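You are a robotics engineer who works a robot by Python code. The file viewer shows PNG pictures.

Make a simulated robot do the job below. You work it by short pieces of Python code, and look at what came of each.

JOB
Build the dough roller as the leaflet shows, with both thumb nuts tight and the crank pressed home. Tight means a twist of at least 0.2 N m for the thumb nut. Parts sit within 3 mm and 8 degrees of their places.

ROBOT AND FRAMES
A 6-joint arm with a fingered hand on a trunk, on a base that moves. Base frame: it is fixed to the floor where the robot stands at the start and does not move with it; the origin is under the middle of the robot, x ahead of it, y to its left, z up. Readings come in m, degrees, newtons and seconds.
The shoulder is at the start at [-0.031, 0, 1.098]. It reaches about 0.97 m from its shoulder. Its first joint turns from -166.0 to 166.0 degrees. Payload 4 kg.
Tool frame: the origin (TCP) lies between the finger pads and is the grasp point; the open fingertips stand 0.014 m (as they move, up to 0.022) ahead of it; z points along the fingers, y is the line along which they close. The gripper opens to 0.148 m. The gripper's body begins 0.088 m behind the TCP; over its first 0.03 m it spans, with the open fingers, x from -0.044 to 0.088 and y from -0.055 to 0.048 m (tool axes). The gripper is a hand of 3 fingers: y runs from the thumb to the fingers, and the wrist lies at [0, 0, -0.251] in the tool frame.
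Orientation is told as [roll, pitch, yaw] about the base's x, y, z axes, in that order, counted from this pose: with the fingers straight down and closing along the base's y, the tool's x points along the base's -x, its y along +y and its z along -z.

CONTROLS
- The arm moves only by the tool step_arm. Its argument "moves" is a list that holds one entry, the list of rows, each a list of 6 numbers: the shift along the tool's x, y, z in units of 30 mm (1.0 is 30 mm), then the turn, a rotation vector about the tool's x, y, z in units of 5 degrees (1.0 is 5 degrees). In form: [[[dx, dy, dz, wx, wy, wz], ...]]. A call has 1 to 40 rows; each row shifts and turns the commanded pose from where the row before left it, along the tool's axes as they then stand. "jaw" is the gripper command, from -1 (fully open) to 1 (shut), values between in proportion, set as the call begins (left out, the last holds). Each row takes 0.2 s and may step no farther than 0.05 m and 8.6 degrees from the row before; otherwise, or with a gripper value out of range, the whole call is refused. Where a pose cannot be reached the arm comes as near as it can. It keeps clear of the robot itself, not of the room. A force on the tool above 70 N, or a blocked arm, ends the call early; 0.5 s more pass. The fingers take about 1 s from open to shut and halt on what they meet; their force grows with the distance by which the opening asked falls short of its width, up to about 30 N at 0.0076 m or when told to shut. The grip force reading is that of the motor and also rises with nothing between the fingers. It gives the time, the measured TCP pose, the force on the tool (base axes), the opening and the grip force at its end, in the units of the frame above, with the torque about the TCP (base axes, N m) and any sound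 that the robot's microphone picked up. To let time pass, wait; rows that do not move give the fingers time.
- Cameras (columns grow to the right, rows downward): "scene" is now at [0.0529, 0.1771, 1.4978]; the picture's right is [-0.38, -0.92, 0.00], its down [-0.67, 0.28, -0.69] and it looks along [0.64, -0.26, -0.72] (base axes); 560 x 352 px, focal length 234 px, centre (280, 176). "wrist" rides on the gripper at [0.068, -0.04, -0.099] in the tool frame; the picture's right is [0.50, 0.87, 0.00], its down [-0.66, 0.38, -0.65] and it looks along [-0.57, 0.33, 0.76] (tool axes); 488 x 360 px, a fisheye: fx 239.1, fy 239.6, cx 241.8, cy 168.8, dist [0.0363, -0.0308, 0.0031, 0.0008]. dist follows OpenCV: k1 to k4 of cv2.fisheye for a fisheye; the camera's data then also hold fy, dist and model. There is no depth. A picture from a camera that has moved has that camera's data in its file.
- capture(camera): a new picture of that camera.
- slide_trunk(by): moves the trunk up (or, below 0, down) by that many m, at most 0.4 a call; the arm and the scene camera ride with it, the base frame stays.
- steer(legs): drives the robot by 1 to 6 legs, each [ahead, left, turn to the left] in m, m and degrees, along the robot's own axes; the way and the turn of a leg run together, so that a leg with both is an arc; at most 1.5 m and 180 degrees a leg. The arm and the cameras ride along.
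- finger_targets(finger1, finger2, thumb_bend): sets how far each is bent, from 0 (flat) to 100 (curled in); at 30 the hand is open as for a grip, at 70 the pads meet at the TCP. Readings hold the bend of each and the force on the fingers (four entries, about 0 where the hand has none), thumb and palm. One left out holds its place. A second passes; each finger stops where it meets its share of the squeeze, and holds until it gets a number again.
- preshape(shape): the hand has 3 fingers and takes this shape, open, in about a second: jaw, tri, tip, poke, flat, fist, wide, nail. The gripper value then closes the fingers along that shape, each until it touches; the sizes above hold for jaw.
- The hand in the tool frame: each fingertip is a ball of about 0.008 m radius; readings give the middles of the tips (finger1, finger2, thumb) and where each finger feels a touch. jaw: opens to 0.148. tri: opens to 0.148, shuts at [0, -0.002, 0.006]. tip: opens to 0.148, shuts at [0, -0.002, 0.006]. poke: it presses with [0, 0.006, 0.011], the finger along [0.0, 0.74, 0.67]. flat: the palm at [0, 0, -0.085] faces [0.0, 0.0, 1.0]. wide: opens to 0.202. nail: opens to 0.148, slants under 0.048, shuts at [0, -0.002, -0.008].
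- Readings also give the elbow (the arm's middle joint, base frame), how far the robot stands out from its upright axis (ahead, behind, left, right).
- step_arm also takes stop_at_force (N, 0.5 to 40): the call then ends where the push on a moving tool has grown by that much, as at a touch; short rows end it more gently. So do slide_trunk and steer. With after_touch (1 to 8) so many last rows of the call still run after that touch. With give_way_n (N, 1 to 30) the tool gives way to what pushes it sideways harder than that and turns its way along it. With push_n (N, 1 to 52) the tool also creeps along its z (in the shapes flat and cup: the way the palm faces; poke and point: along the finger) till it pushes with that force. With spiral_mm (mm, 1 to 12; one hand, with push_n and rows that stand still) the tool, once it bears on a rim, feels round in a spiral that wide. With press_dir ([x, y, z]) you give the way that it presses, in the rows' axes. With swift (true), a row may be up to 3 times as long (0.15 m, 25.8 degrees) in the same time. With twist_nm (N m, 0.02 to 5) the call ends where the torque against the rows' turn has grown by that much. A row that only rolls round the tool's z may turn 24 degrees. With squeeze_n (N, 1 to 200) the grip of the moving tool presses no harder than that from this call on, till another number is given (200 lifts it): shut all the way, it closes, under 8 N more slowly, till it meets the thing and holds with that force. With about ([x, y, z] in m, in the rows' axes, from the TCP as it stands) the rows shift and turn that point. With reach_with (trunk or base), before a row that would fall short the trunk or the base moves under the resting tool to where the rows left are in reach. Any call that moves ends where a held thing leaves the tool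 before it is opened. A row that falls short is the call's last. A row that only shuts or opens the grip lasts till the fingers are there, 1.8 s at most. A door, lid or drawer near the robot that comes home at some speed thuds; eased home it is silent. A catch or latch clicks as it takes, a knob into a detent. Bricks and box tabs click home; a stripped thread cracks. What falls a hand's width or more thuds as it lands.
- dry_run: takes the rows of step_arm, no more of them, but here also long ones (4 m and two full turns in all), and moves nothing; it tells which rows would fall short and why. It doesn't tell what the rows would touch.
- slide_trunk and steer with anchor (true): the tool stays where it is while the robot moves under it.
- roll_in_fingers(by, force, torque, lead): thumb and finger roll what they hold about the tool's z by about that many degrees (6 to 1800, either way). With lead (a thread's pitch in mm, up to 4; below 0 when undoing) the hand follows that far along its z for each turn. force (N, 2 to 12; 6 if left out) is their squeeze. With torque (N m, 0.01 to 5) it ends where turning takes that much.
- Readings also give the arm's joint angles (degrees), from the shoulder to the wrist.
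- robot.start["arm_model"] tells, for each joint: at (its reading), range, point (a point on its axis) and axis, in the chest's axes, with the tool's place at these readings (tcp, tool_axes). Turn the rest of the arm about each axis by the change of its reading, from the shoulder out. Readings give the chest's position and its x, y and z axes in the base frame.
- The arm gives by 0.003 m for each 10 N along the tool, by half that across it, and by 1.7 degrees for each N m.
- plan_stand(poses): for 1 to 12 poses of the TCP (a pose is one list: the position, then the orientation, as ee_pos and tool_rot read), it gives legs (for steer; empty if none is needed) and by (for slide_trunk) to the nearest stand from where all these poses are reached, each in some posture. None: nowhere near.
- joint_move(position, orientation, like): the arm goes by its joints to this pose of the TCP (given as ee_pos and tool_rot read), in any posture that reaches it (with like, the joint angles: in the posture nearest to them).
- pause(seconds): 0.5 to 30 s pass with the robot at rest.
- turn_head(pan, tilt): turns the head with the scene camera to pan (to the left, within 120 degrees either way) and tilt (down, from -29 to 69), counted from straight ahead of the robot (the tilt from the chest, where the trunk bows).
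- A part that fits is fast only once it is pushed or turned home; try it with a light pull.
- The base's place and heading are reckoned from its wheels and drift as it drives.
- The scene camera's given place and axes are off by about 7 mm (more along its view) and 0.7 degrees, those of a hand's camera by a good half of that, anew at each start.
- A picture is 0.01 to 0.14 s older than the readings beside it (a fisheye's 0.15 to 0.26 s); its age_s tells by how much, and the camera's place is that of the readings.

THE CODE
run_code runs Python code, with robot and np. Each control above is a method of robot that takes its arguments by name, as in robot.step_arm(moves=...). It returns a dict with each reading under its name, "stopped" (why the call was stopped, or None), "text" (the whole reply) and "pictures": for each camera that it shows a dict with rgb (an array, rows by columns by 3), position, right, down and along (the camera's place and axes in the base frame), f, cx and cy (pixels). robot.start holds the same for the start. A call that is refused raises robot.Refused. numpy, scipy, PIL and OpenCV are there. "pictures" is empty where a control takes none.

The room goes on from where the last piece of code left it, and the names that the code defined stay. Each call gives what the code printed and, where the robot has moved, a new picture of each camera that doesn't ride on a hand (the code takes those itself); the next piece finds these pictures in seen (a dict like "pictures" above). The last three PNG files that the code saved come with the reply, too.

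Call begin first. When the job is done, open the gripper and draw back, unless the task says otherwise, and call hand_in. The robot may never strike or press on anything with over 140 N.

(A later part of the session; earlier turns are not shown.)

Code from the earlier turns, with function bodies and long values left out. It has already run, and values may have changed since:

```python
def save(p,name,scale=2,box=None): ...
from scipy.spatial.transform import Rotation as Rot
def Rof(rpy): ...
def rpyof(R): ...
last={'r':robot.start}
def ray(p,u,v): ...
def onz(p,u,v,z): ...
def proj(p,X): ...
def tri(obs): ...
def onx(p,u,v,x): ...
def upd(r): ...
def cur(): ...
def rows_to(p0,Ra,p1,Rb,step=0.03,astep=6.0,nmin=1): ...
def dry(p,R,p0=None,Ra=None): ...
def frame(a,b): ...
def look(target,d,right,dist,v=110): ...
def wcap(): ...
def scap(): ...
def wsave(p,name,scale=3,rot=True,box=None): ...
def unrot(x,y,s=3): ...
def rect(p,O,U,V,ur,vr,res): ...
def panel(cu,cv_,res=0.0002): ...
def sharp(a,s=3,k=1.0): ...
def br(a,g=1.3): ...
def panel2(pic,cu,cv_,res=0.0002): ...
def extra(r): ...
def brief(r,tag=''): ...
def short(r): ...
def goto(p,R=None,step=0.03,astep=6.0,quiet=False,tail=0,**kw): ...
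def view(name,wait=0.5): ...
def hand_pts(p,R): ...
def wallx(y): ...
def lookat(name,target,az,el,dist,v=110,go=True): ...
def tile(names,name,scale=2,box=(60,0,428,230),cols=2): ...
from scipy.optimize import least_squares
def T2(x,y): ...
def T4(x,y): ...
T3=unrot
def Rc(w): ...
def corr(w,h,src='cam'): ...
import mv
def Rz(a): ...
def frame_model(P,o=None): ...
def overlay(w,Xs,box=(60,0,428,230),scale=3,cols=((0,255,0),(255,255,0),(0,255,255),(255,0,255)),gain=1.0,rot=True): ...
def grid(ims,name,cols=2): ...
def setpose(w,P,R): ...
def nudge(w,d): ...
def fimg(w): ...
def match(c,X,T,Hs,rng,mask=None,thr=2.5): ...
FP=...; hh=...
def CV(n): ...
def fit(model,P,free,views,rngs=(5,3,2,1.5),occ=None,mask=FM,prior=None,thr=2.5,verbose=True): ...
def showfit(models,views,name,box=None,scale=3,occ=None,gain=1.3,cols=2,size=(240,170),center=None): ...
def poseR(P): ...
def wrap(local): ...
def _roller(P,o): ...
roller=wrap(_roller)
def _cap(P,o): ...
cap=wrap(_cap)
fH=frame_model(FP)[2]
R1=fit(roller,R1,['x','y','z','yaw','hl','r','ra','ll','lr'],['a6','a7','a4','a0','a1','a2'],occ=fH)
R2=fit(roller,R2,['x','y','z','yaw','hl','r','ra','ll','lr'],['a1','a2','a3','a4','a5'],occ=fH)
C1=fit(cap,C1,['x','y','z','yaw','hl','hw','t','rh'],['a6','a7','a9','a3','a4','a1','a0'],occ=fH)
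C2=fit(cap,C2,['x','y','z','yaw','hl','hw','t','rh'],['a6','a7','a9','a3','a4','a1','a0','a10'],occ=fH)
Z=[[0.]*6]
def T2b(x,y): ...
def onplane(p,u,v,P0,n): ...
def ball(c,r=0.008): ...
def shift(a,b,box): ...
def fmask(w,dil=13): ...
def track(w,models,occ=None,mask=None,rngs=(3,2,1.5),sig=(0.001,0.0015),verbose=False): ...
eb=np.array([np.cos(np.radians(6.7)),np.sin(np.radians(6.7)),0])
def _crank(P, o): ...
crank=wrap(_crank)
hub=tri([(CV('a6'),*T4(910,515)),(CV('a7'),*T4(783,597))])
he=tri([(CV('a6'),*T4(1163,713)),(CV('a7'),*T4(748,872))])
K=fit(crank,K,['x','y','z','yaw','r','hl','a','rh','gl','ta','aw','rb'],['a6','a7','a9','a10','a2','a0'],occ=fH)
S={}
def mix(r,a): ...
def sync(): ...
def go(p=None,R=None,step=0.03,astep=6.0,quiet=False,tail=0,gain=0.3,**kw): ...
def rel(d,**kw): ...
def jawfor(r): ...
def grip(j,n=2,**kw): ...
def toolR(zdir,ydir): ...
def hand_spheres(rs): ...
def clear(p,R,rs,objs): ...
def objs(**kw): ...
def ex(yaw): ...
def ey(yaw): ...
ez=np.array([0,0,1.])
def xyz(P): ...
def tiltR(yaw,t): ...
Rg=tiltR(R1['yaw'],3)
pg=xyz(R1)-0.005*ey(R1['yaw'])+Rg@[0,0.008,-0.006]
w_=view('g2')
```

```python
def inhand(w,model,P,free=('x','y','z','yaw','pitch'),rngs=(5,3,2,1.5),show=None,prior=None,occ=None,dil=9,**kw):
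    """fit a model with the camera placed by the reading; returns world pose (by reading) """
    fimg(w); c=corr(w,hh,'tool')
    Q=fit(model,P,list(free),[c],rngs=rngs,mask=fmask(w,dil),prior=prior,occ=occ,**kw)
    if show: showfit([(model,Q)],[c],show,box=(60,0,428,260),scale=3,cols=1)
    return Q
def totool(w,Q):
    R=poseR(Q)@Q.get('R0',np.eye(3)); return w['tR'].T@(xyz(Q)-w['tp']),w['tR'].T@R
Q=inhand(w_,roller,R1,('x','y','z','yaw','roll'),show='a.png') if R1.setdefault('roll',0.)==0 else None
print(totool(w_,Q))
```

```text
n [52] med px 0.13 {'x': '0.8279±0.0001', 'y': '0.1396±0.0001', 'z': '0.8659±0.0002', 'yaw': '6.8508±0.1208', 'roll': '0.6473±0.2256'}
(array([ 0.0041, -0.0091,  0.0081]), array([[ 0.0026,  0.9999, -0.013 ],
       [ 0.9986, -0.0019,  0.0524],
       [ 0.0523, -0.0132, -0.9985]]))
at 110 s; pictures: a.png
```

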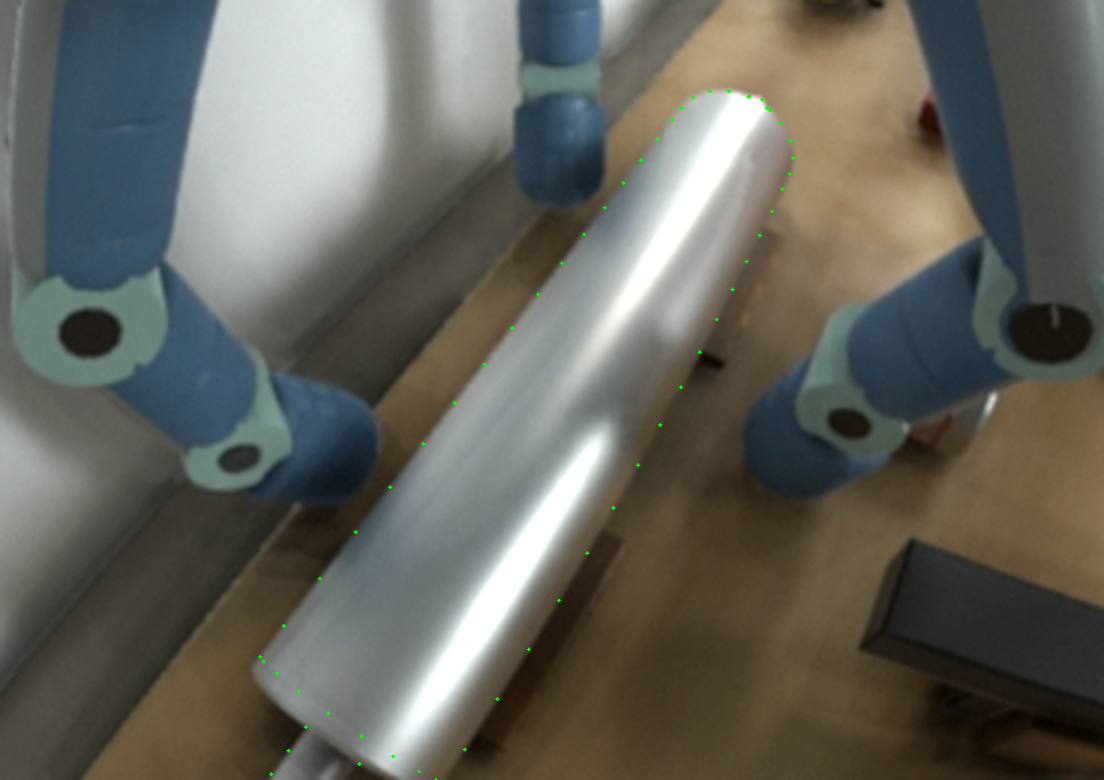

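```python
sync()
rel([-0.0005,0,-0.0035],stop_at_force=3,gain=0.5)
r=grip(1.0,n=3)
print(r['text'])
w_=view('g3'); Q=inhand(w_,roller,R1,('x','y','z','yaw','roll')); print(totool(w_,Q))
rel([0,0,0.012],step=0.004,tail=3)
w_=view('g4'); Q=inhand(w_,roller,dict(Q,z=Q['z']+0.012),('x','y','z','yaw','roll'),show='a.png'); print(totool(w_,Q)); brief(last['r'])
```

```text
go err[-0.7  0.4 -0.7] t 110.5 pos [0.8358, 0.1369, 0.8702] rot [3.0, -0.1, -83.3] F [0.7, -0.3, 1.2] T [-0.01, 0.03, 0.0] w 0.0713 gf 0.1 ff [0.0, 0.0, 0.0, 0.0, 0.9, 0.0]  {'touch': [None, None, [0.0004, -0.0469, 0.0141]]}
grip t 112.6 pos [0.8371, 0.137, 0.8699] rot [3.1, -0.1, -83.4] F [2.7, 0.0, 2.0] T [-0.05, 0.0, 0.02] w 0.0295 gf 0.1 ff [2.0, 3.4, 0.1, 0.1, 3.4, 0.0]  {'mean force': [0.41, -0.04, 1.2], 'touch': [[0.014, 0.004, 0.0045], [-0.0162, 0.0056, 0.0141], [0.0, -0.0295, 0.0101]]}
   tips [[0.0145, 0.0095, 0.0075], [-0.015, 0.0106, 0.0073], [0.0, -0.0312, 0.0059]]
clock: 112.6
ee_pos: [0.8371, 0.137, 0.8699]
tool_rot: [3.1, -0.1, -83.4]
force: [2.7, 0.0, 2.0]
mean force: [0.41, -0.04, 1.2]
ft_torque: [-0.05, 0.0, 0.02]
gripper_width: 0.0295
gripper_force: 0.1
shape: jaw
bend: [65.0, 64.0, 58.0]
finger forces: [2.0, 3.4, 0.1, 0.1, 3.4, 0.0]
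fingertips: [[0.0145, 0.0095, 0.0075], [-0.015, 0.0106, 0.0073], [0.0, -0.0312, 0.0059]]
touch: [[0.014, 0.004, 0.0045], [-0.0162, 0.0056, 0.0141], [0.0, -0.0295, 0.0101]]
joint angles: [-12.5, 45.9, 0.0, 69.5, -2.9, 52.8, 7.3]
elbow: [0.5228, 0.0647, 1.2866]
joints allow a turn about the tool's z of: [160.0, -180.0]
trunk travel left (down, up): [-0.249, 0.067]
robot x, y, heading: [0.2295, 0.0017, -0.0]
stands out: [0.648, 0.293, 0.35, 0.26]
chest position: [0.1747, -0.0003, 1.1025]
chest axes: [[0.988, 0.0001, -0.1547], [-0.0001, 1.0, 0.0], [0.1547, 0.0, 0.988]]
head pan, tilt: [-14.9, 52.1]
n [27] med px 0.26 {'x': '0.8294±0.0003', 'y': '0.1419±0.0001', 'z': '0.8641±0.0008', 'yaw': '4.9633±0.2392', 'roll': '-0.8895±0.5753'}
(array([ 0.0059, -0.0078,  0.0057]), array([[-0.0303,  0.9994,  0.0138],
       [ 0.9981,  0.0295,  0.0545],
       [ 0.0541,  0.0154, -0.9984]]))
go err[1.8 1.2 0.3] t 114.5 pos [0.8379, 0.1379, 0.8828] rot [3.1, -0.1, -83.4] F [0.3, 0.4, -3.1] T [-0.01, 0.0, 0.0] w 0.024 gf 30.2 ff [0.0, 0.1, 0.0, 0.0, 28.5, 0.1]  {'mean force': [-0.02, -0.39, -2.84], 'touch': [None, None, [0.0003, -0.0258, 0.0025]]}
n [25] med px 0.22 {'x': '0.8301±0.0003', 'y': '0.1415±0.0002', 'z': '0.8757±0.0007', 'yaw': '5.1500±0.2549', 'roll': '-0.2390±0.5829'}
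(array([ 0.0044, -0.0077,  0.0066]), array([[-0.0253,  0.9997,  0.0024],
       [ 0.9982,  0.0251,  0.0542],
       [ 0.0541,  0.0038, -0.9985]]))
 t 115.0 pos [0.8379, 0.1379, 0.8827] rot [3.1, -0.1, -83.4] F [0.0, -0.4, -3.4] T [0.02, -0.06, 0.02] w 0.024 gf 30.1 ff [0.1, 0.0, 0.0, 0.0, 28.5, 0.0]  {'mean force': [0.13, 0.32, -2.94], 'touch': [None, None, [-0.0002, -0.0249, 0.002]]}
at 115 s; pictures: scene, a.png
```

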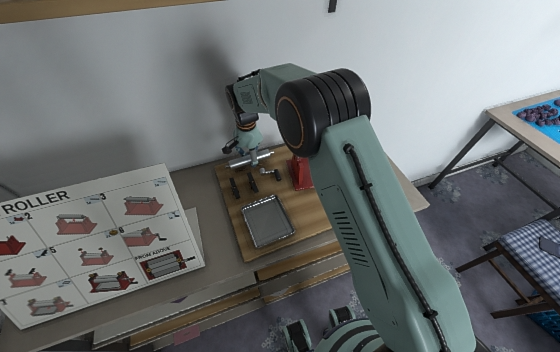

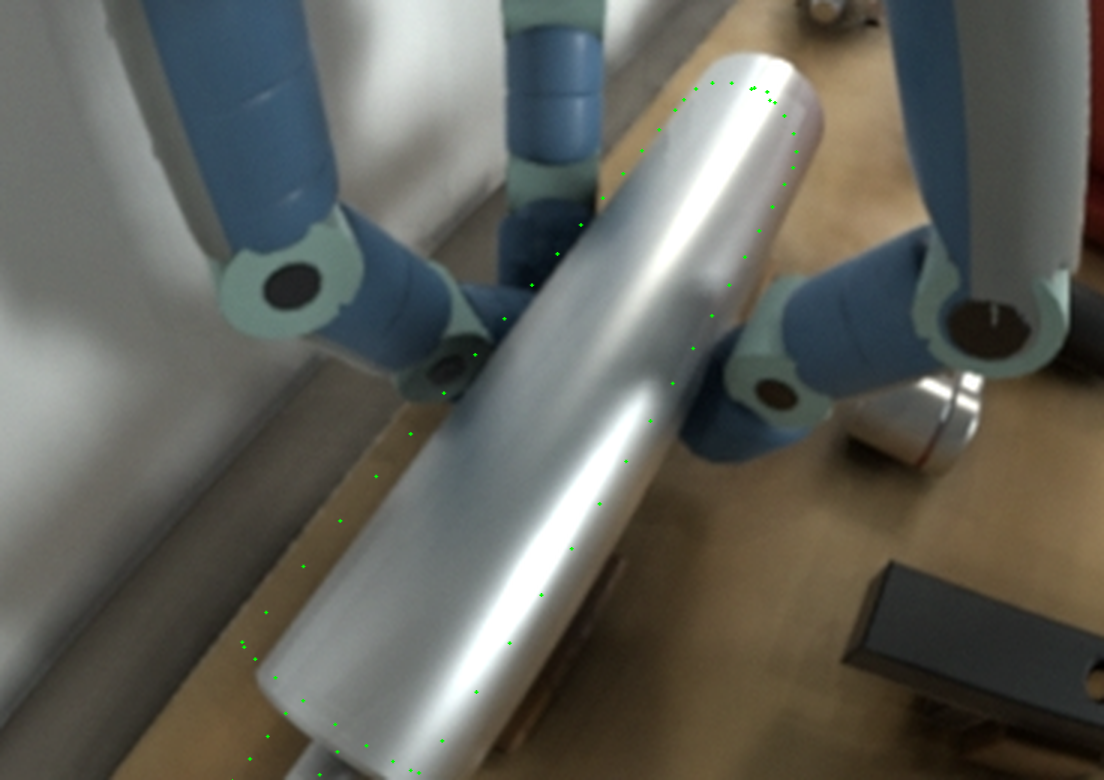

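```python
print(last['r']['fingertips'],last['r']['bend'])
def toworld(w,P,pt,Rt):
    Q=dict(P); X=w['tp']+w['tR']@pt; Q.update(x=X[0],y=X[1],z=X[2],yaw=0.,pitch=0.,roll=0.,R0=w['tR']@Rt); return Q
Rt0=np.array([[0,1,0],[1,0,0],[0,0,-1.]])
def heldfit(w,model,P,pt,Rt,free=('x','y','z','yaw','roll'),show='a.png',**kw):
    Q=inhand(w,model,toworld(w,P,np.array(pt),Rt),free,show=show,**kw); return (Q,)+totool(w,Q)
Q,pt,Rt=heldfit(w_,roller,R1,[0.004,-0.014,0.003],Rt0,rngs=(8,6,4,2,1.5)); print(pt,Rt)
```

```text
[[0.0047, 0.0035, 0.0042], [-0.0046, 0.0046, 0.0039], [0.0004, -0.0299, 0.0055]] [71.0, 71.0, 58.0]
n [37] med px 0.14 {'x': '0.8242±0.0001', 'y': '0.1402±0.0002', 'z': '0.8829±0.0002', 'yaw': '-0.4443±0.1000', 'roll': '-1.5255±0.2165'}
[ 0.0038 -0.0133 -0.001 ] [[-0.0064  0.9996  0.0268]
 [ 1.      0.0063  0.0033]
 [ 0.0031  0.0268 -0.9996]]
at 115 s; pictures: a.png
```

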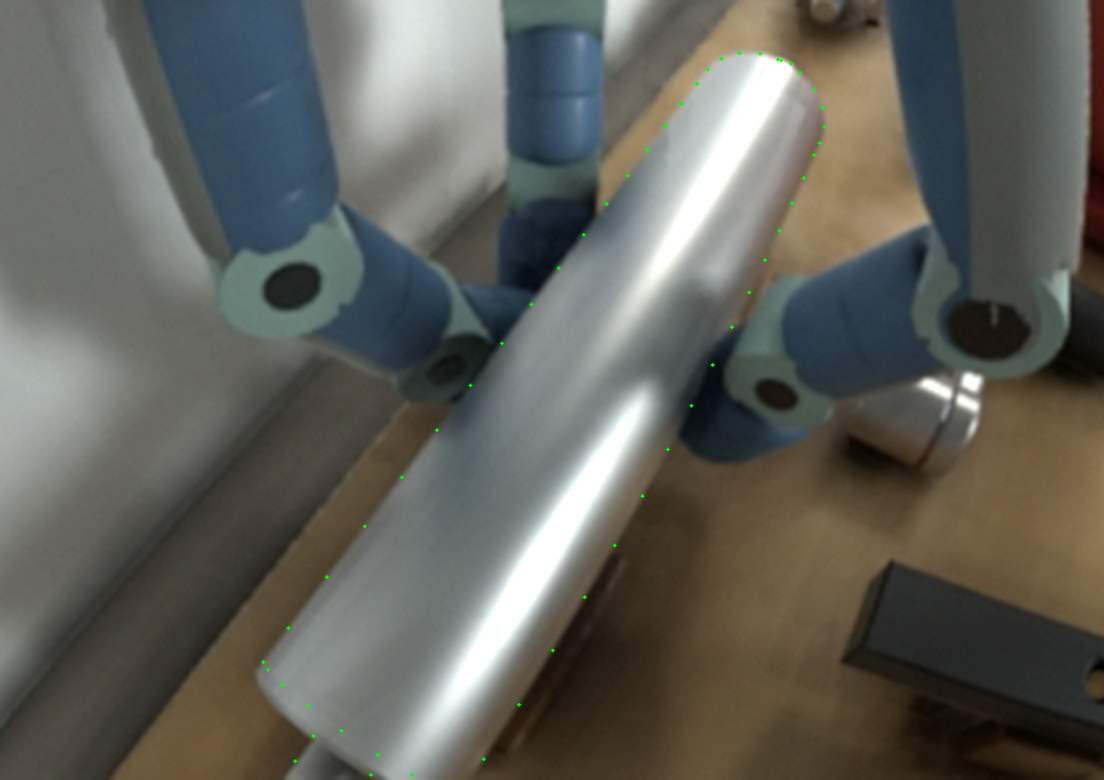

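```python
def Fc(): return np.array([FP['x'],FP['y'],0.])
def slot(s,z): return Fc()+s*FP['sa']*ex(FP['yaw'])+z*ez
def place_pose(target,axis,pt,Rt,tilt):
    Rw=tiltR(FP['yaw'],tilt)
    a=Rw@Rt[:,1]; v=np.cross(a,axis); Rw=Rot.from_rotvec(v/max(np.linalg.norm(v),1e-9)*np.arcsin(np.linalg.norm(v))).as_matrix()@Rw
    return target-Rw@pt,Rw
rel([-0.01,0,0.115],step=0.02)
p,R=place_pose(slot(1,0.995),ey(FP['yaw']),pt,Rt,5)
go(p,R,step=0.02,gain=0.5)
w_=view('h1')
Q,pt,Rt=heldfit(w_,roller,R1,pt,Rt,rngs=(4,3,2,1.5),show=None); print(pt,Rt[:,1])
c=track(w_,[(frame_model,FP)],occ=roller(Q)[2],verbose=True,sig=(0.002,0.004))
def vworld(c,P,pt,Rt): return toworld(dict(tp=c['vp'],tR=c['vR']),P,pt,Rt)
showfit([(frame_model,FP),(roller,vworld(c,R1,pt,Rt))],[c],'a.png',box=(30,0,458,280),scale=3,cols=1)
```

```text
go err[ 1.1 -2.  -1.3] t 116.7 pos [0.8278, 0.1351, 0.9963] rot [2.8, 0.1, -83.2] F [-0.6, -1.0, -2.9] T [0.01, -0.03, 0.0] w 0.024 gf 30.1 ff [0.0, 0.1, 0.0, 0.1, 27.0, 0.0]  {'touch': [None, None, [0.0002, -0.0259, 0.0032]]}
go err[ 1.3 -1.3 -0.1] t 119.5 pos [0.764, -0.0873, 0.995] rot [4.8, 1.6, -92.2] F [0.5, 0.5, -2.5] T [0.0, -0.05, -0.03] w 0.024 gf 30.6 ff [0.1, 0.0, 0.0, 0.0, 26.9, 0.0]  {'touch': [None, None, [-0.0003, -0.0264, 0.0035]]}
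n [40] med px 0.17 {'x': '0.7507±0.0001', 'y': '-0.0833±0.0002', 'z': '0.9955±0.0002', 'yaw': '0.1637±0.1114', 'roll': '-0.9209±0.2496'}
[ 0.0039 -0.0134 -0.0017] [0.9991 0.0021 0.0426]
track n 20 med 0.16 vis-read mm [-0.2309 -2.4862 -1.5444] deg [-0.1014  0.0275  0.1152]
at 120 s; pictures: scene, a.png
```

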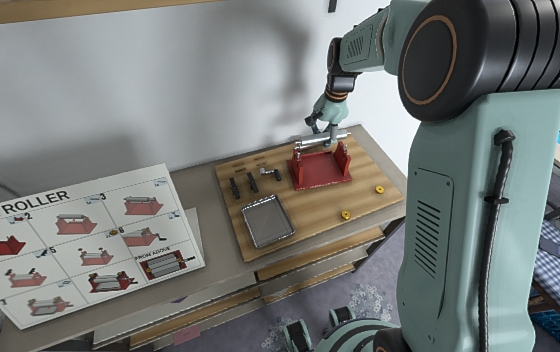

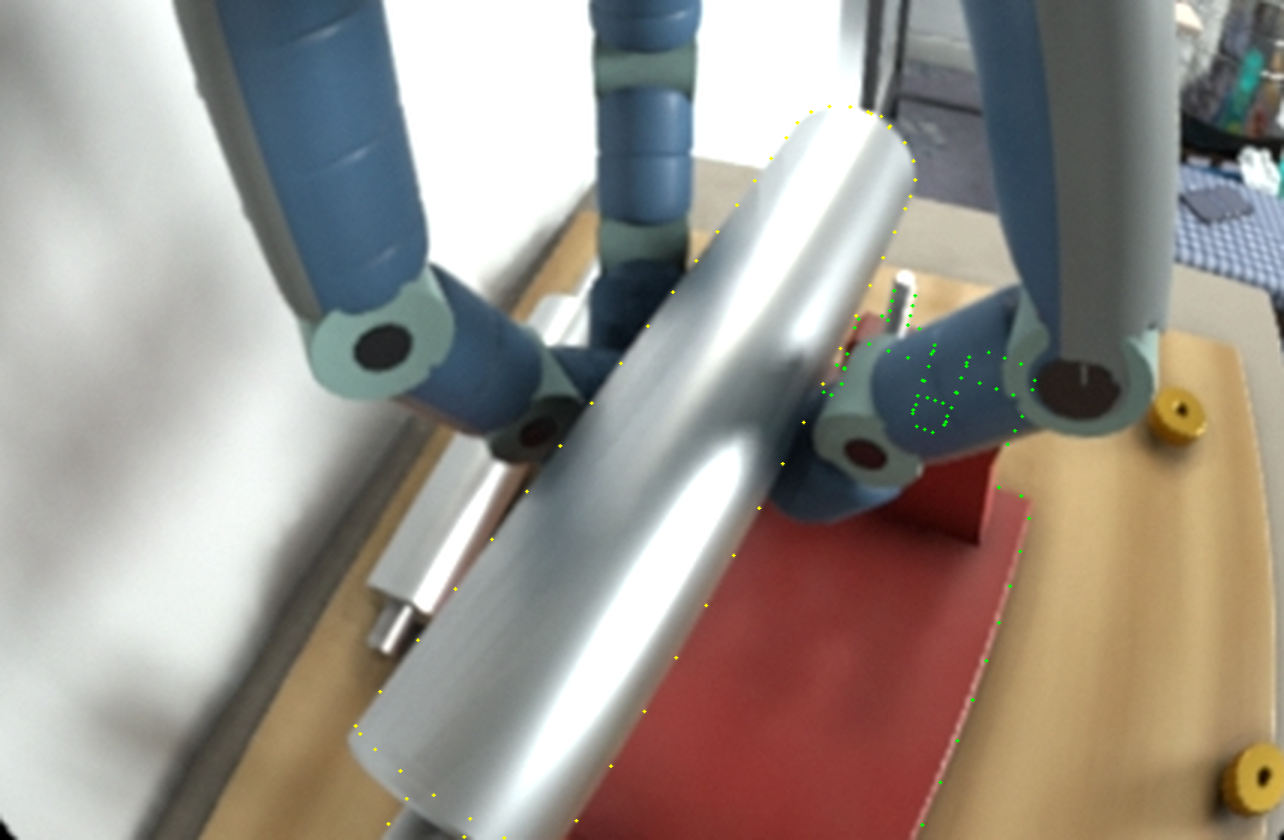

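```python
Q,pt,Rt=heldfit(w_,roller,R1,pt+[0.001,0,0],Rt,rngs=(2,1.5,1.5),show=None); print(pt,Rt[:,1])
p,R=place_pose(slot(1,0.963),ey(FP['yaw']),pt,Rt,5)
go(p,R,step=0.01,gain=0.5,stop_at_force=3)
w_=view('h2')
Q,pt,Rt=heldfit(w_,roller,R1,pt,Rt,rngs=(2,1.5),show=None); print(pt,Rt[:,1])
def inframe(X): return Rz(FP['yaw']).T@(X-Fc())
print('roller in frame',inframe(xyz(Q)),Rz(FP['yaw']).T@(poseR(Q)@Q['R0'])[:,1])
c=track(w_,[(frame_model,FP),(roller,R2)],occ=roller(Q)[2],verbose=True,sig=(0.0015,0.002))
showfit([(frame_model,FP),(roller,Q),(roller,R2)],[corr(w_,hh,'tool')],'a.png',box=(30,0,458,280),scale=3,cols=1)
```

```text
n [39] med px 0.12 {'x': '0.7507±0.0001', 'y': '-0.0815±0.0001', 'z': '0.9959±0.0003', 'yaw': '-0.1816±0.1162', 'roll': '-0.5445±0.2441'}
[ 0.0057 -0.0135 -0.0019] [0.9986 0.0045 0.0523]
go err[-0.1 -1.   0. ] t 121.7 pos [0.7628, -0.0888, 0.962] rot [5.2, 2.9, -92.3] F [-0.4, 0.8, -3.3] T [-0.02, -0.06, 0.03] w 0.024 gf 30.2 ff [0.0, 0.0, 0.0, 0.0, 26.6, 0.0]  {'touch': [None, None, [0.0006, -0.0253, 0.002]]}
n [36] med px 0.11 {'x': '0.7494±0.0001', 'y': '-0.0825±0.0002', 'z': '0.9634±0.0002', 'yaw': '0.1345±0.1265', 'roll': '-0.0997±0.2610'}
[ 0.0059 -0.0134 -0.0023] [0.9985 0.002  0.0538]
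roller in frame [ 0.0159 -0.0009  0.9634] [-0.0012  1.     -0.0028]
track n 91 med 0.50 vis-read mm [ 0.1156 -1.6528 -0.2961] deg [-0.0605  0.1351 -0.0274]
at 122 s; pictures: scene, a.png
```

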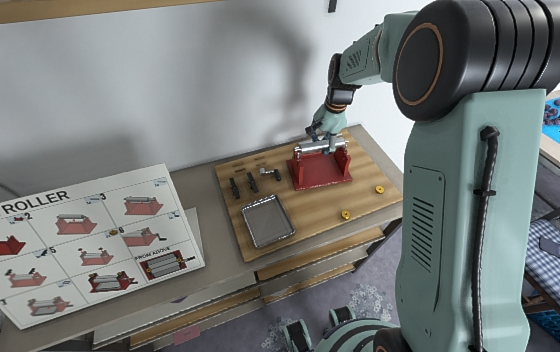

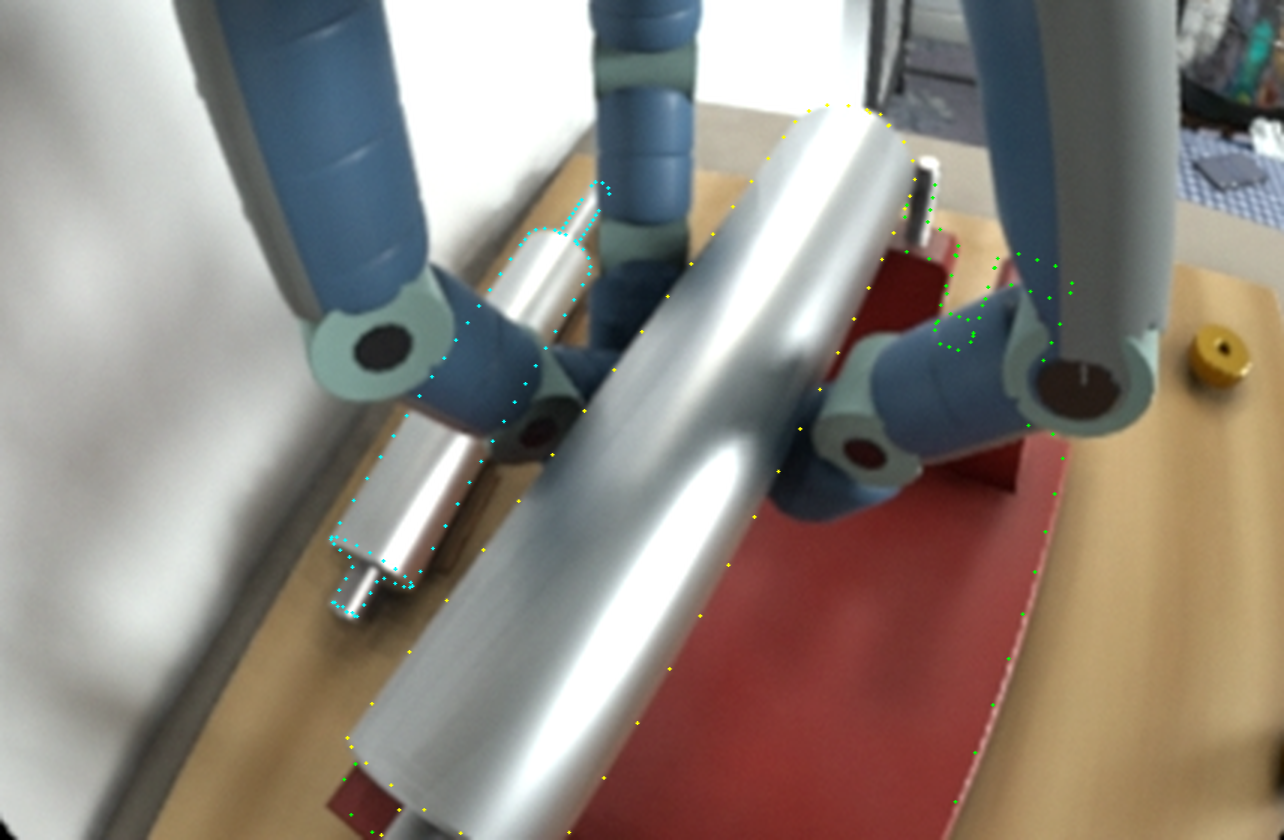

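```python
def F(n=0.6):
    r=upd(robot.pause(seconds=n)); return np.array(r['mean force']),np.array(r['ft_torque'])
rel(0.0016*ey(FP['yaw']),gain=0.3)
for dz in (-0.010,-0.008,-0.008):
    r=rel([0,0,dz],step=0.003,stop_at_force=2.5,gain=0.3,quiet=True)
    f,t=F(); p_,R_=cur(); print(inframe(p_+R_@pt),f,t)
    if r['stopped'] or f[2]>-1.5: break
w_=view('h3')
Q,pt2,Rt2=heldfit(w_,roller,R1,pt,Rt,rngs=(3,2,1.5),show=None); print(pt2,Rt2[:,1])
showfit([(frame_model,FP),(roller,Q),(roller,R2)],[corr(w_,hh,'tool')],'a.png',box=(30,0,458,280),scale=3,cols=1)
```

```text
go err[ 0.8  0.2 -0.9] t 122.7 pos [0.7637, -0.0865, 0.9611] rot [5.2, 2.9, -92.3] F [0.6, -1.1, -3.2] T [-0.02, -0.02, 0.02] w 0.0241 gf 29.8 ff [0.0, 0.0, 0.0, 0.0, 26.5, 0.0]  {'touch': [None, None, [0.0001, -0.0264, 0.0025]]}
go err[-1.1 -1.9  0.6] t 124.0 pos [0.7621, -0.0885, 0.9523] rot [5.2, 2.9, -92.3] F [-0.7, 0.4, -4.1] T [0.0, -0.05, 0.0] w 0.0241 gf 30.1 ff [0.1, 0.1, 0.0, 0.1, 26.3, 0.0]  {'touch': [None, None, [0.0002, -0.0258, 0.0012]]}
[ 0.0154 -0.0006  0.9538] [ 0.06 -0.29 -3.12] [-0.01 -0.05  0.02]
go err[ 2.1  0.6 -0.1] t 125.7 pos [0.7649, -0.0866, 0.9438] rot [5.2, 2.9, -92.3] F [0.1, -0.5, -3.0] T [-0.04, -0.04, 0.04] w 0.024 gf 30.1 ff [0.0, 0.1, 0.0, 0.0, 25.4, 0.0]  {'touch': [None, None, [0.0004, -0.0243, 0.0013]]}
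[0.0181 0.0015 0.9451] [-0.31 -0.1  -2.88] [-0.05 -0.06 -0.01]
go err[-1.4  1.2  0.5] t 127.6 pos [0.7621, -0.0858, 0.9364] rot [5.2, 2.9, -92.3] F [0.3, -0.2, -3.0] T [0.02, -0.03, 0.02] w 0.0196 gf 29.8 ff [11.8, 8.1, 0.1, 0.0, 22.8, 0.1] STOP:stopped in row 3: the force on the tool changed by as much as was asked; the commanded pose now lies on the row's line, as far along as the tool got {'touch': [[0.0211, 0.0013, -0.0142], [-0.0249, 0.004, -0.0239], [0.0002, -0.0213, -0.0119]], 'stopped in row 3': "the force on the tool changed by as much as was asked; the commanded pose now lies on the row's line, as far along as the tool got"}
[0.0153 0.0021 0.9378] [-0.3  -0.14 -2.88] [-0.03 -0.03 -0.01]
n [11] med px 0.09 {'x': '0.7499±0.0002', 'y': '-0.0790±0.0002', 'z': '0.9371±0.0005', 'yaw': '-0.3079±0.2055', 'roll': '-0.8376±0.4811'}
[ 0.0063 -0.0125 -0.0016] [0.9976 0.006  0.0688]
at 129 s; pictures: scene, a.png
```

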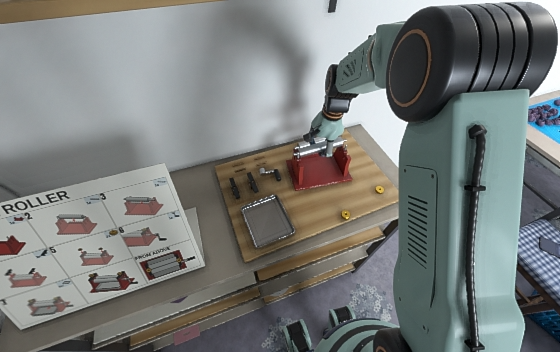

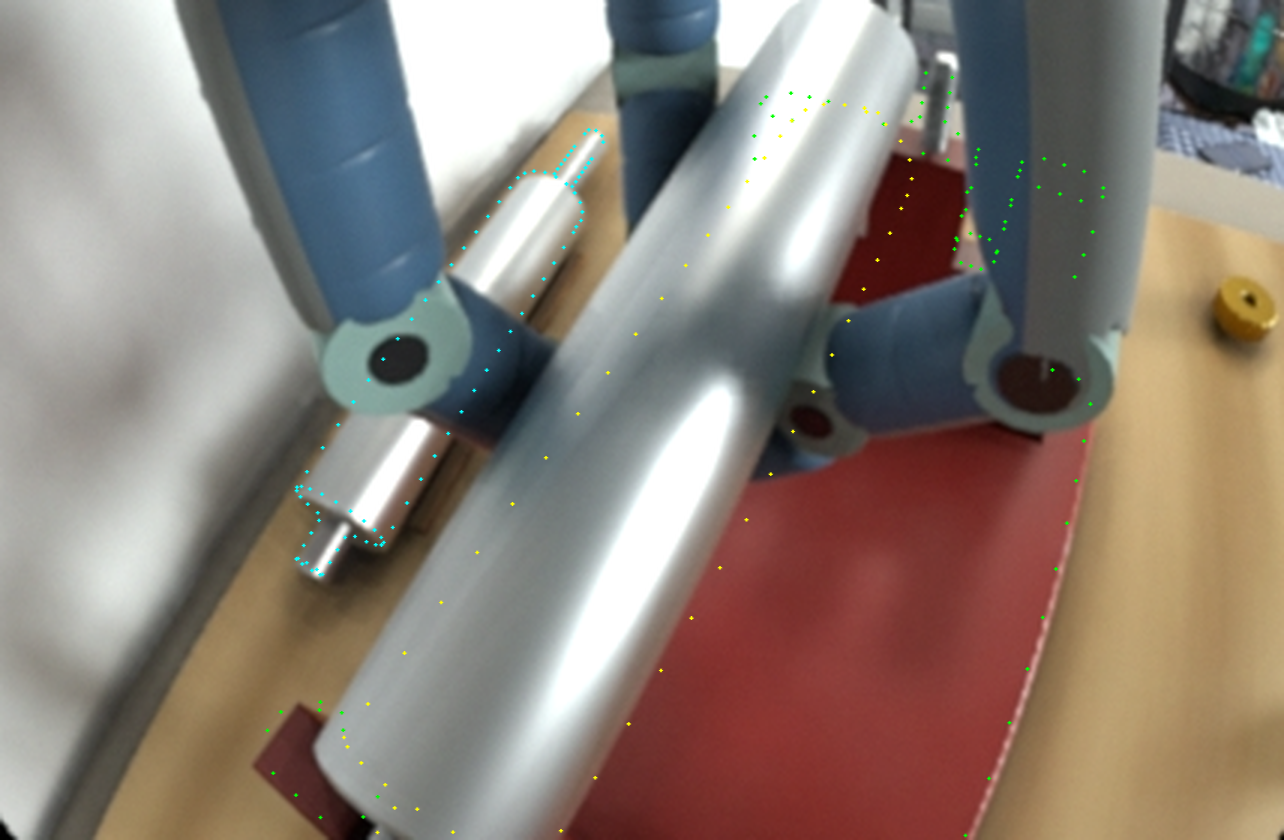

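```python
print(last['r']['fingertips'],last['r'].get('touch'),last['r']['gripper_width'])
Q,pt2,Rt2=heldfit(w_,roller,R1,[0.006,-0.008,-0.019],Rt0,rngs=(10,8,6,4,2,1.5),show=None); print(pt2,Rt2[:,1])
robot.pause(seconds=2)
w_=view('h4')
Q,pt3,Rt3=heldfit(w_,roller,R1,pt2,Rt2,rngs=(4,2,1.5),show=None); print(pt3,Rt3[:,1])
print('roller in frame',inframe(xyz(Q)),Rz(FP['yaw']).T@(poseR(Q)@Q['R0'])[:,1]); brief(last['r'])
showfit([(frame_model,FP),(roller,Q),(roller,R2)],[corr(w_,hh,'tool')],'a.png',box=(30,0,458,320),scale=3,cols=1)
```

```text
[[0.0054, -0.0035, 0.0027], [-0.0039, -0.0032, 0.0029], [0.0003, -0.0172, 0.0015]] [[0.022, 0.0016, -0.0136], [-0.0243, 0.0041, -0.023], [0.0011, -0.0213, -0.0122]] 0.0196
n [19] med px 0.23 {'x': '0.7511±0.0002', 'y': '-0.0798±0.0001', 'z': '0.9544±0.0003', 'yaw': '-0.3693±0.1726', 'roll': '1.5770±0.2848'}
[ 0.0065 -0.0097 -0.0187] [ 0.9996  0.009  -0.0268]
n [19] med px 0.27 {'x': '0.7510±0.0002', 'y': '-0.0802±0.0003', 'z': '0.9550±0.0003', 'yaw': '0.1739±0.1742', 'roll': '-0.9426±0.3075'}
[ 0.0061 -0.0097 -0.0193] [ 0.9999  0.0044 -0.0107]
roller in frame [0.0174 0.0015 0.955 ] [-0.0045  0.9981  0.0616]
 t 131.2 pos [0.7622, -0.0858, 0.9364] rot [5.2, 2.9, -92.3] F [-0.6, -0.5, -2.6] T [-0.02, 0.0, -0.01] w 0.0196 gf 30.0 ff [11.8, 8.0, 0.1, 0.0, 22.7, 0.1]  {'mean force': [0.14, -0.09, -2.69], 'touch': [[0.0223, 0.0019, -0.014], [-0.0253, 0.0041, -0.023], [0.0015, -0.0209, -0.0115]]}
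at 131 s; pictures: scene, a.png
```

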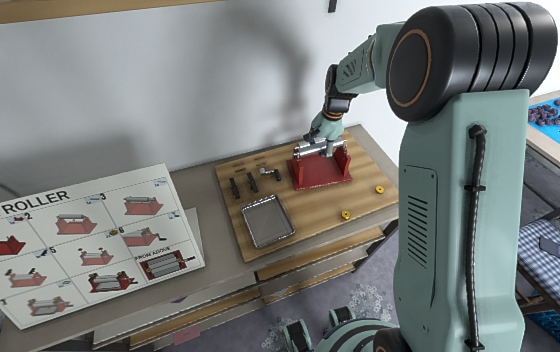

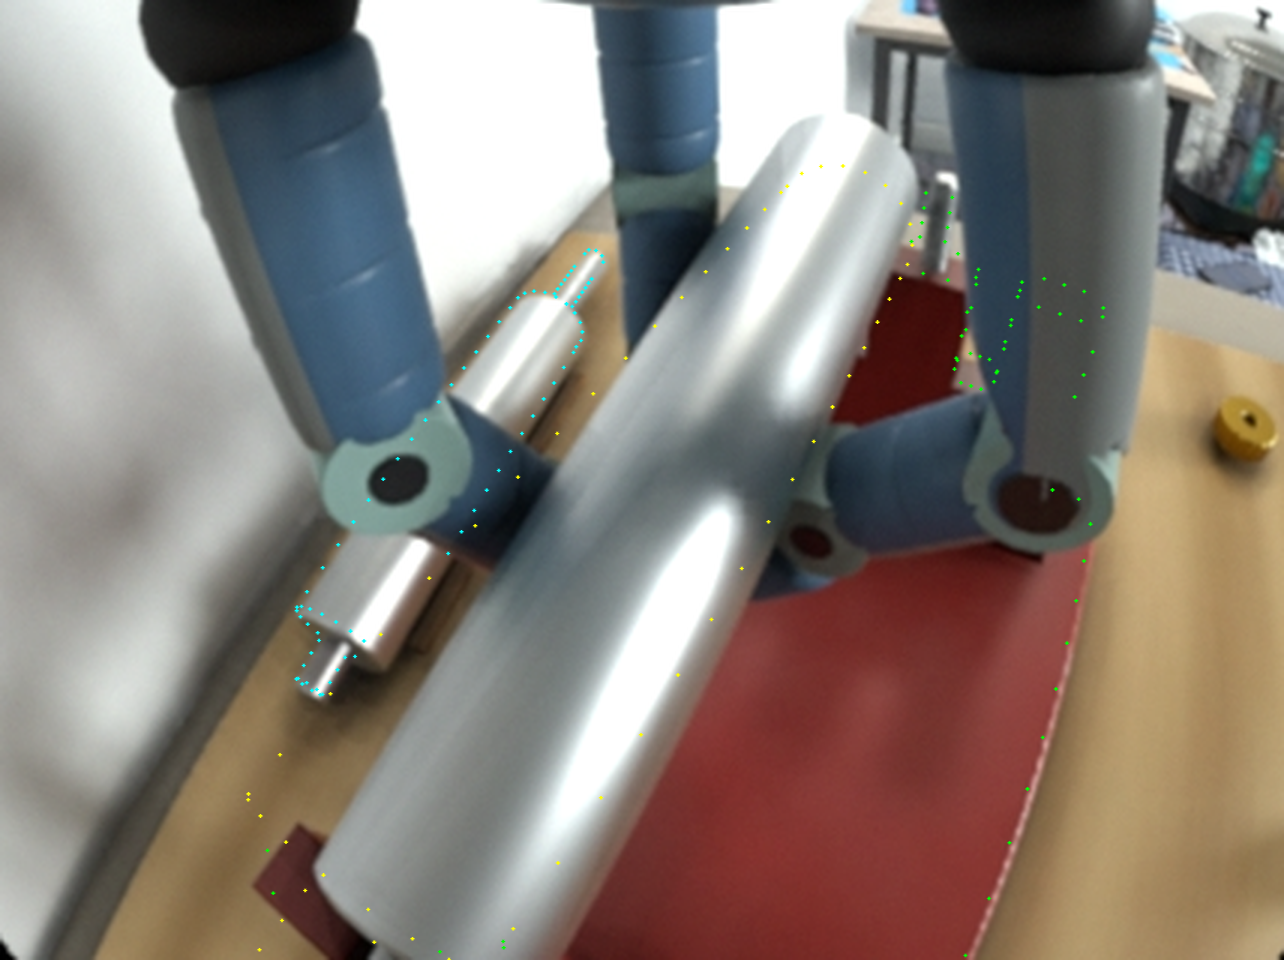

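```python
def pickfit(c,model,P,free,pts,dense=None):
    P=dict(P); pts=np.array(pts,float); sc=np.array([0.3 if k in('yaw','pitch','roll') else 1e-3 for k in free])
    for it in range(12):
        X,T,Hs=model(P,c['position']); vis=np.where(~mv.hidden(c['position'],X,[mv.hull(h) for h in Hs]))[0]
        q=proj(c,X[vis]); t=proj(c,X[vis]+T[vis]*1e-4)-q; t/=np.linalg.norm(t,axis=1)[:,None]
        j=np.linalg.norm(pts[:,None]-q[None],axis=2).argmin(1); nn=np.stack([-t[j,1],t[j,0]],1)
        def un(x):
            Q=dict(P); Q.update({k:P[k]+x[i]*sc[i] for i,k in enumerate(free)}); return Q
        so=least_squares(lambda x:np.r_[((proj(c,model(un(x),c['position'])[0][vis[j]])-pts)*nn).sum(1),x*0.1],np.zeros(len(free)),loss='soft_l1',max_nfev=6); P=un(so.x)
    print('pick res',np.abs(so.fun[:len(pts)]).round(1)); return P
def BX(box,s): return lambda x,y:(box[2]-x/s-.5,box[3]-y/s-.5)
f=BX((30,0,458,320),3)
pts=[f(*q) for q in [(320,862),(400,730),(500,565),(560,465),(630,360),(720,225),(785,130),(570,957),(660,785),(750,605),(830,420),(890,275),(840,114),(880,130),(810,118),(330,900),(370,930),(430,957)]]
Ri=Rot.from_euler('y',-7,degrees=True).as_matrix()@Rt0
Q=pickfit(corr(w_,hh,'tool'),roller,toworld(w_,R1,np.array([0.006,-0.009,-0.019]),Ri),['x','y','z','yaw','roll'],pts); pt3,Rt3=totool(w_,Q); print(pt3,Rt3[:,1])
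Q,pt3,Rt3=heldfit(w_,roller,R1,pt3,Rt3,rngs=(2,1.5),show=None); print(pt3,Rt3[:,1])
print('roller in frame',inframe(xyz(Q)),Rz(FP['yaw']).T@(poseR(Q)@Q['R0'])[:,1])
showfit([(frame_model,FP),(roller,Q),(roller,R2)],[corr(w_,hh,'tool')],'a.png',box=(30,0,458,320),scale=3,cols=1)
```

```text
pick res [0.2 0.6 0.1 0.8 0.2 0.  0.1 0.2 0.5 0.3 0.1 0.4 0.3 0.  0.5 1.7 0.2 3. ]
[ 0.0074 -0.0117 -0.0197] [ 0.9853 -0.0451  0.1647]
n [29] med px 0.11 {'x': '0.7492±0.0001', 'y': '-0.0781±0.0002', 'z': '0.9551±0.0002', 'yaw': '-0.6019±0.1170', 'roll': '-0.7144±0.2425'}
[ 0.0081 -0.0115 -0.0195] [ 0.9834 -0.0358  0.1779]
roller in frame [0.0155 0.0035 0.9551] [-0.0275  0.9911 -0.1304]
at 131 s; pictures: a.png
```

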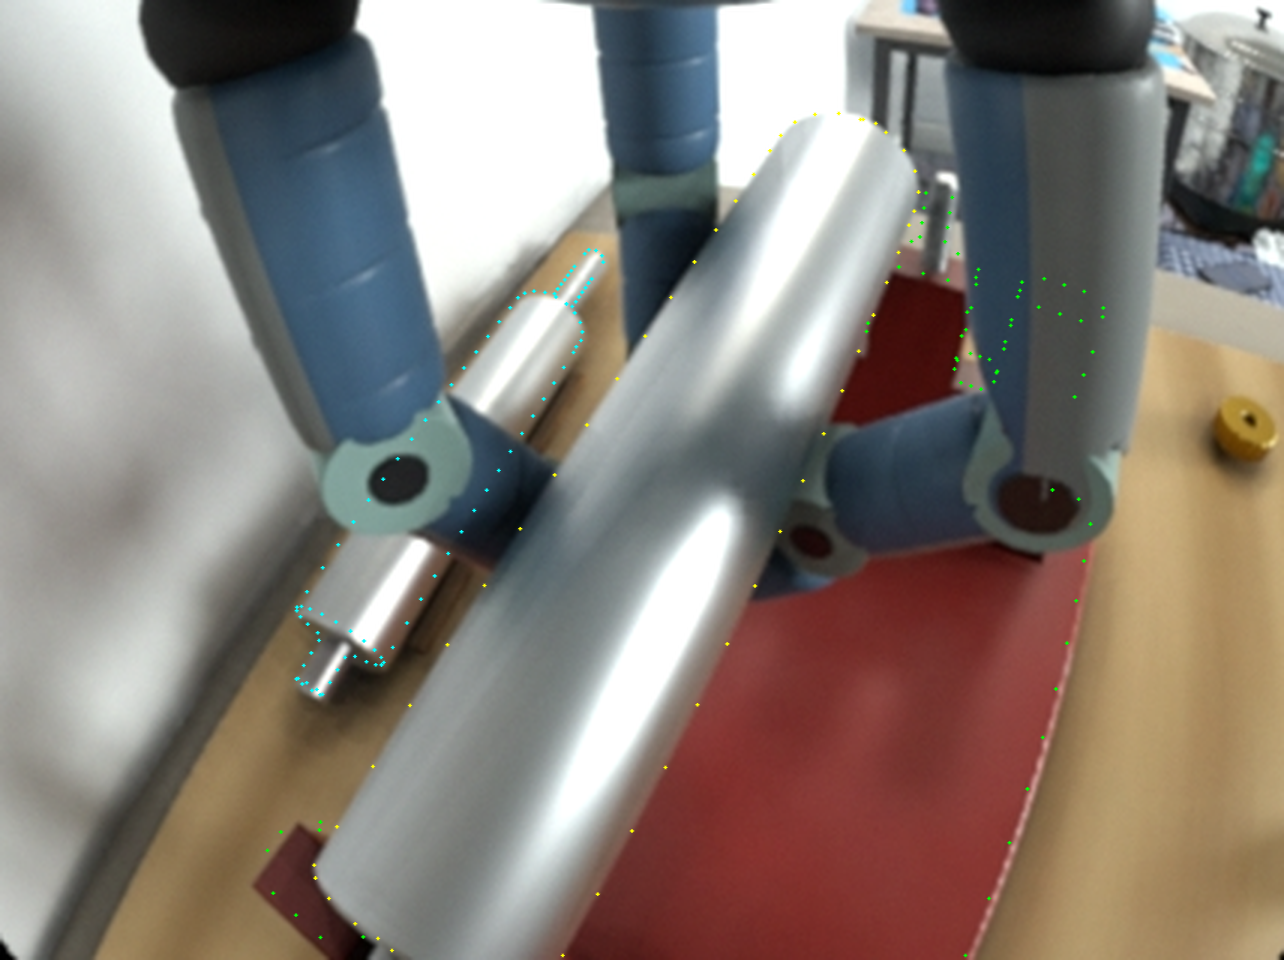

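```python
pt,Rt=pt3,Rt3
sync()
rel([0,0,0.018],step=0.006)
p,R=place_pose(slot(1,0.968)+0.0008*ey(FP['yaw']),ey(FP['yaw']),pt,Rt,5)
go(p,R,step=0.005,astep=2,gain=0.3)
w_=view('h5')
Q,pt,Rt=heldfit(w_,roller,R1,pt,Rt,rngs=(3,2,1.5),show=None); print(pt,Rt[:,1])
print('roller in frame',inframe(xyz(Q)),Rz(FP['yaw']).T@(poseR(Q)@Q['R0'])[:,1])
c=track(w_,[(frame_model,FP),(roller,R2)],occ=roller(Q)[2],verbose=True,sig=(0.0015,0.002))
Qv=vworld(c,R1,pt,Rt); print('by vision',inframe(xyz(Qv)),Rz(FP['yaw']).T@Qv['R0'][:,1])
showfit([(frame_model,FP),(roller,Qv),(roller,R2)],[c],'a.png',box=(30,0,458,320),scale=3,cols=1)
p,R=place_pose(slot(1,0.921),ey(FP['yaw']),pt,Rt,5)
print([clear(p,R,r_,objs(f=(frame_model,FP))) for r_ in (0.015,0.04,0.05)])
```

```text
go err[ 0.5 -1.1  0.1] t 132.3 pos [0.7627, -0.0869, 0.9545] rot [5.2, 2.9, -92.3] F [0.1, -0.4, -2.8] T [-0.01, -0.07, 0.01] w 0.0196 gf 30.1 ff [11.8, 8.1, 0.0, 0.1, 22.7, 0.0]  {'touch': [[0.0224, 0.0022, -0.0138], [-0.0246, 0.0043, -0.0226], [0.0004, -0.021, -0.0123]]}
go err[0.8 0.2 1.7] t 133.4 pos [0.7632, -0.0862, 0.9501] rot [5.0, 10.6, -93.9] F [-0.8, -0.8, -3.0] T [-0.03, -0.03, 0.01] w 0.0196 gf 30.3 ff [11.9, 7.9, 0.1, 0.0, 22.7, 0.1]  {'touch': [[0.0215, 0.0014, -0.0144], [-0.0252, 0.0043, -0.0226], [0.001, -0.0208, -0.0121]]}
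n [28] med px 0.11 {'x': '0.7504±0.0001', 'y': '-0.0807±0.0002', 'z': '0.9697±0.0002', 'yaw': '-0.0344±0.1328', 'roll': '-0.1499±0.2719'}
[ 0.0081 -0.0115 -0.0196] [ 0.9829 -0.0354  0.1805]
roller in frame [0.0168 0.001  0.9697] [0.0004 1.     0.001 ]
track n 99 med 0.42 vis-read mm [-0.2793 -0.8855 -0.3744] deg [-0.3829 -0.0174 -0.1983]
by vision [0.0166 0.0002 0.9693] [-0.0012  1.     -0.0063]
[{'f': 2.8, 'board': 33.3, 'wall': 119.9}, {'f': -2.4, 'board': 30.3, 'wall': 112.6}, {'f': -2.3, 'board': 29.2, 'wall': 111.7}]
at 134 s; pictures: scene, a.png
```

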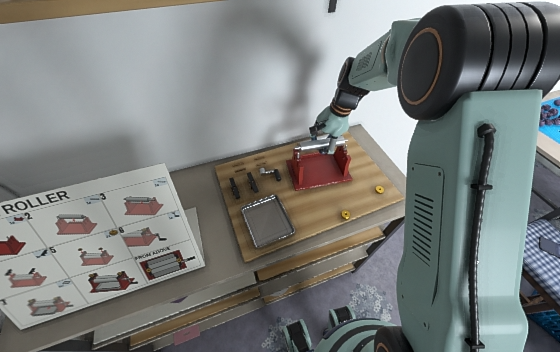

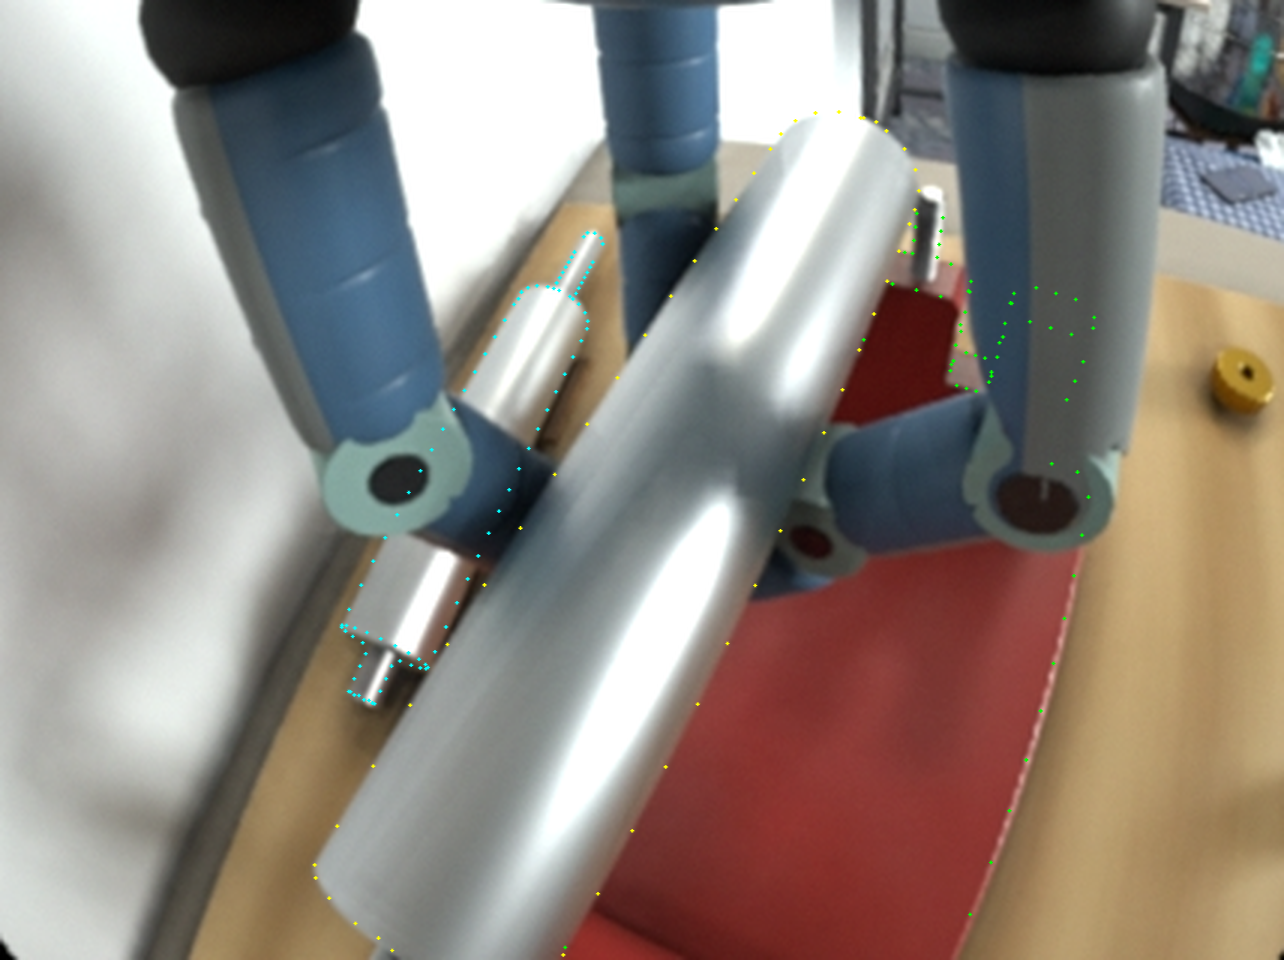

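```python
from scipy.spatial import cKDTree, ConvexHull
def surf(Hs,res=0.0015):
    out=[]
    for h in Hs:
        ch=ConvexHull(h)
        for s in ch.simplices:
            a,b,c=h[s]; n=int(max(np.linalg.norm(b-a),np.linalg.norm(c-a),np.linalg.norm(c-b))/res)+2
            u,v=np.meshgrid(np.linspace(0,1,n),np.linspace(0,1,n)); k=u+v<=1.0001
            out.append(a+np.outer(u[k],b-a)+np.outer(v[k],c-a))
    X=np.vstack(out); return np.unique(np.round(X/0.0005),axis=0)*0.0005
def objs(**kw): return {k:cKDTree(surf(m(P)[2])) for k,(m,P) in kw.items()}
def clear(p,R,rs,ob):
    Hsp=hand_spheres(rs); X=p+Hsp[:,:3]@R.T; out={}
    for k,t in ob.items():
        d=t.query(X)[0]-Hsp[:,3]; out[k]=(round(float(d.min()*1000),1),int(d.argmin()))
    out['board']=round(float((X[:,2]-Hsp[:,3]).min()-0.8505)*1000,1)
    out['wall']=round(float((0.914-0.075*X[:,1]-X[:,0]-Hsp[:,3]).min())*1000,1)
    return out
OF=objs(f=(frame_model,FP))
for tl in (5,0,-5,-10):
    p,R=place_pose(slot(1,0.921),ey(FP['yaw']),pt,Rt,tl)
    print(tl,[clear(p,R,r_,OF)['f'] for r_ in (0.015,0.04,0.05)])
```

```text
5 [(7.1, 19), (2.4, 18), (2.0, 29)]
0 [(7.4, 18), (3.4, 18), (0.2, 29)]
-5 [(8.0, 19), (4.8, 18), (0.4, 29)]
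-10 [(8.4, 19), (5.3, 19), (2.6, 29)]
at 134 s; pictures: none, as the robot has not moved
```

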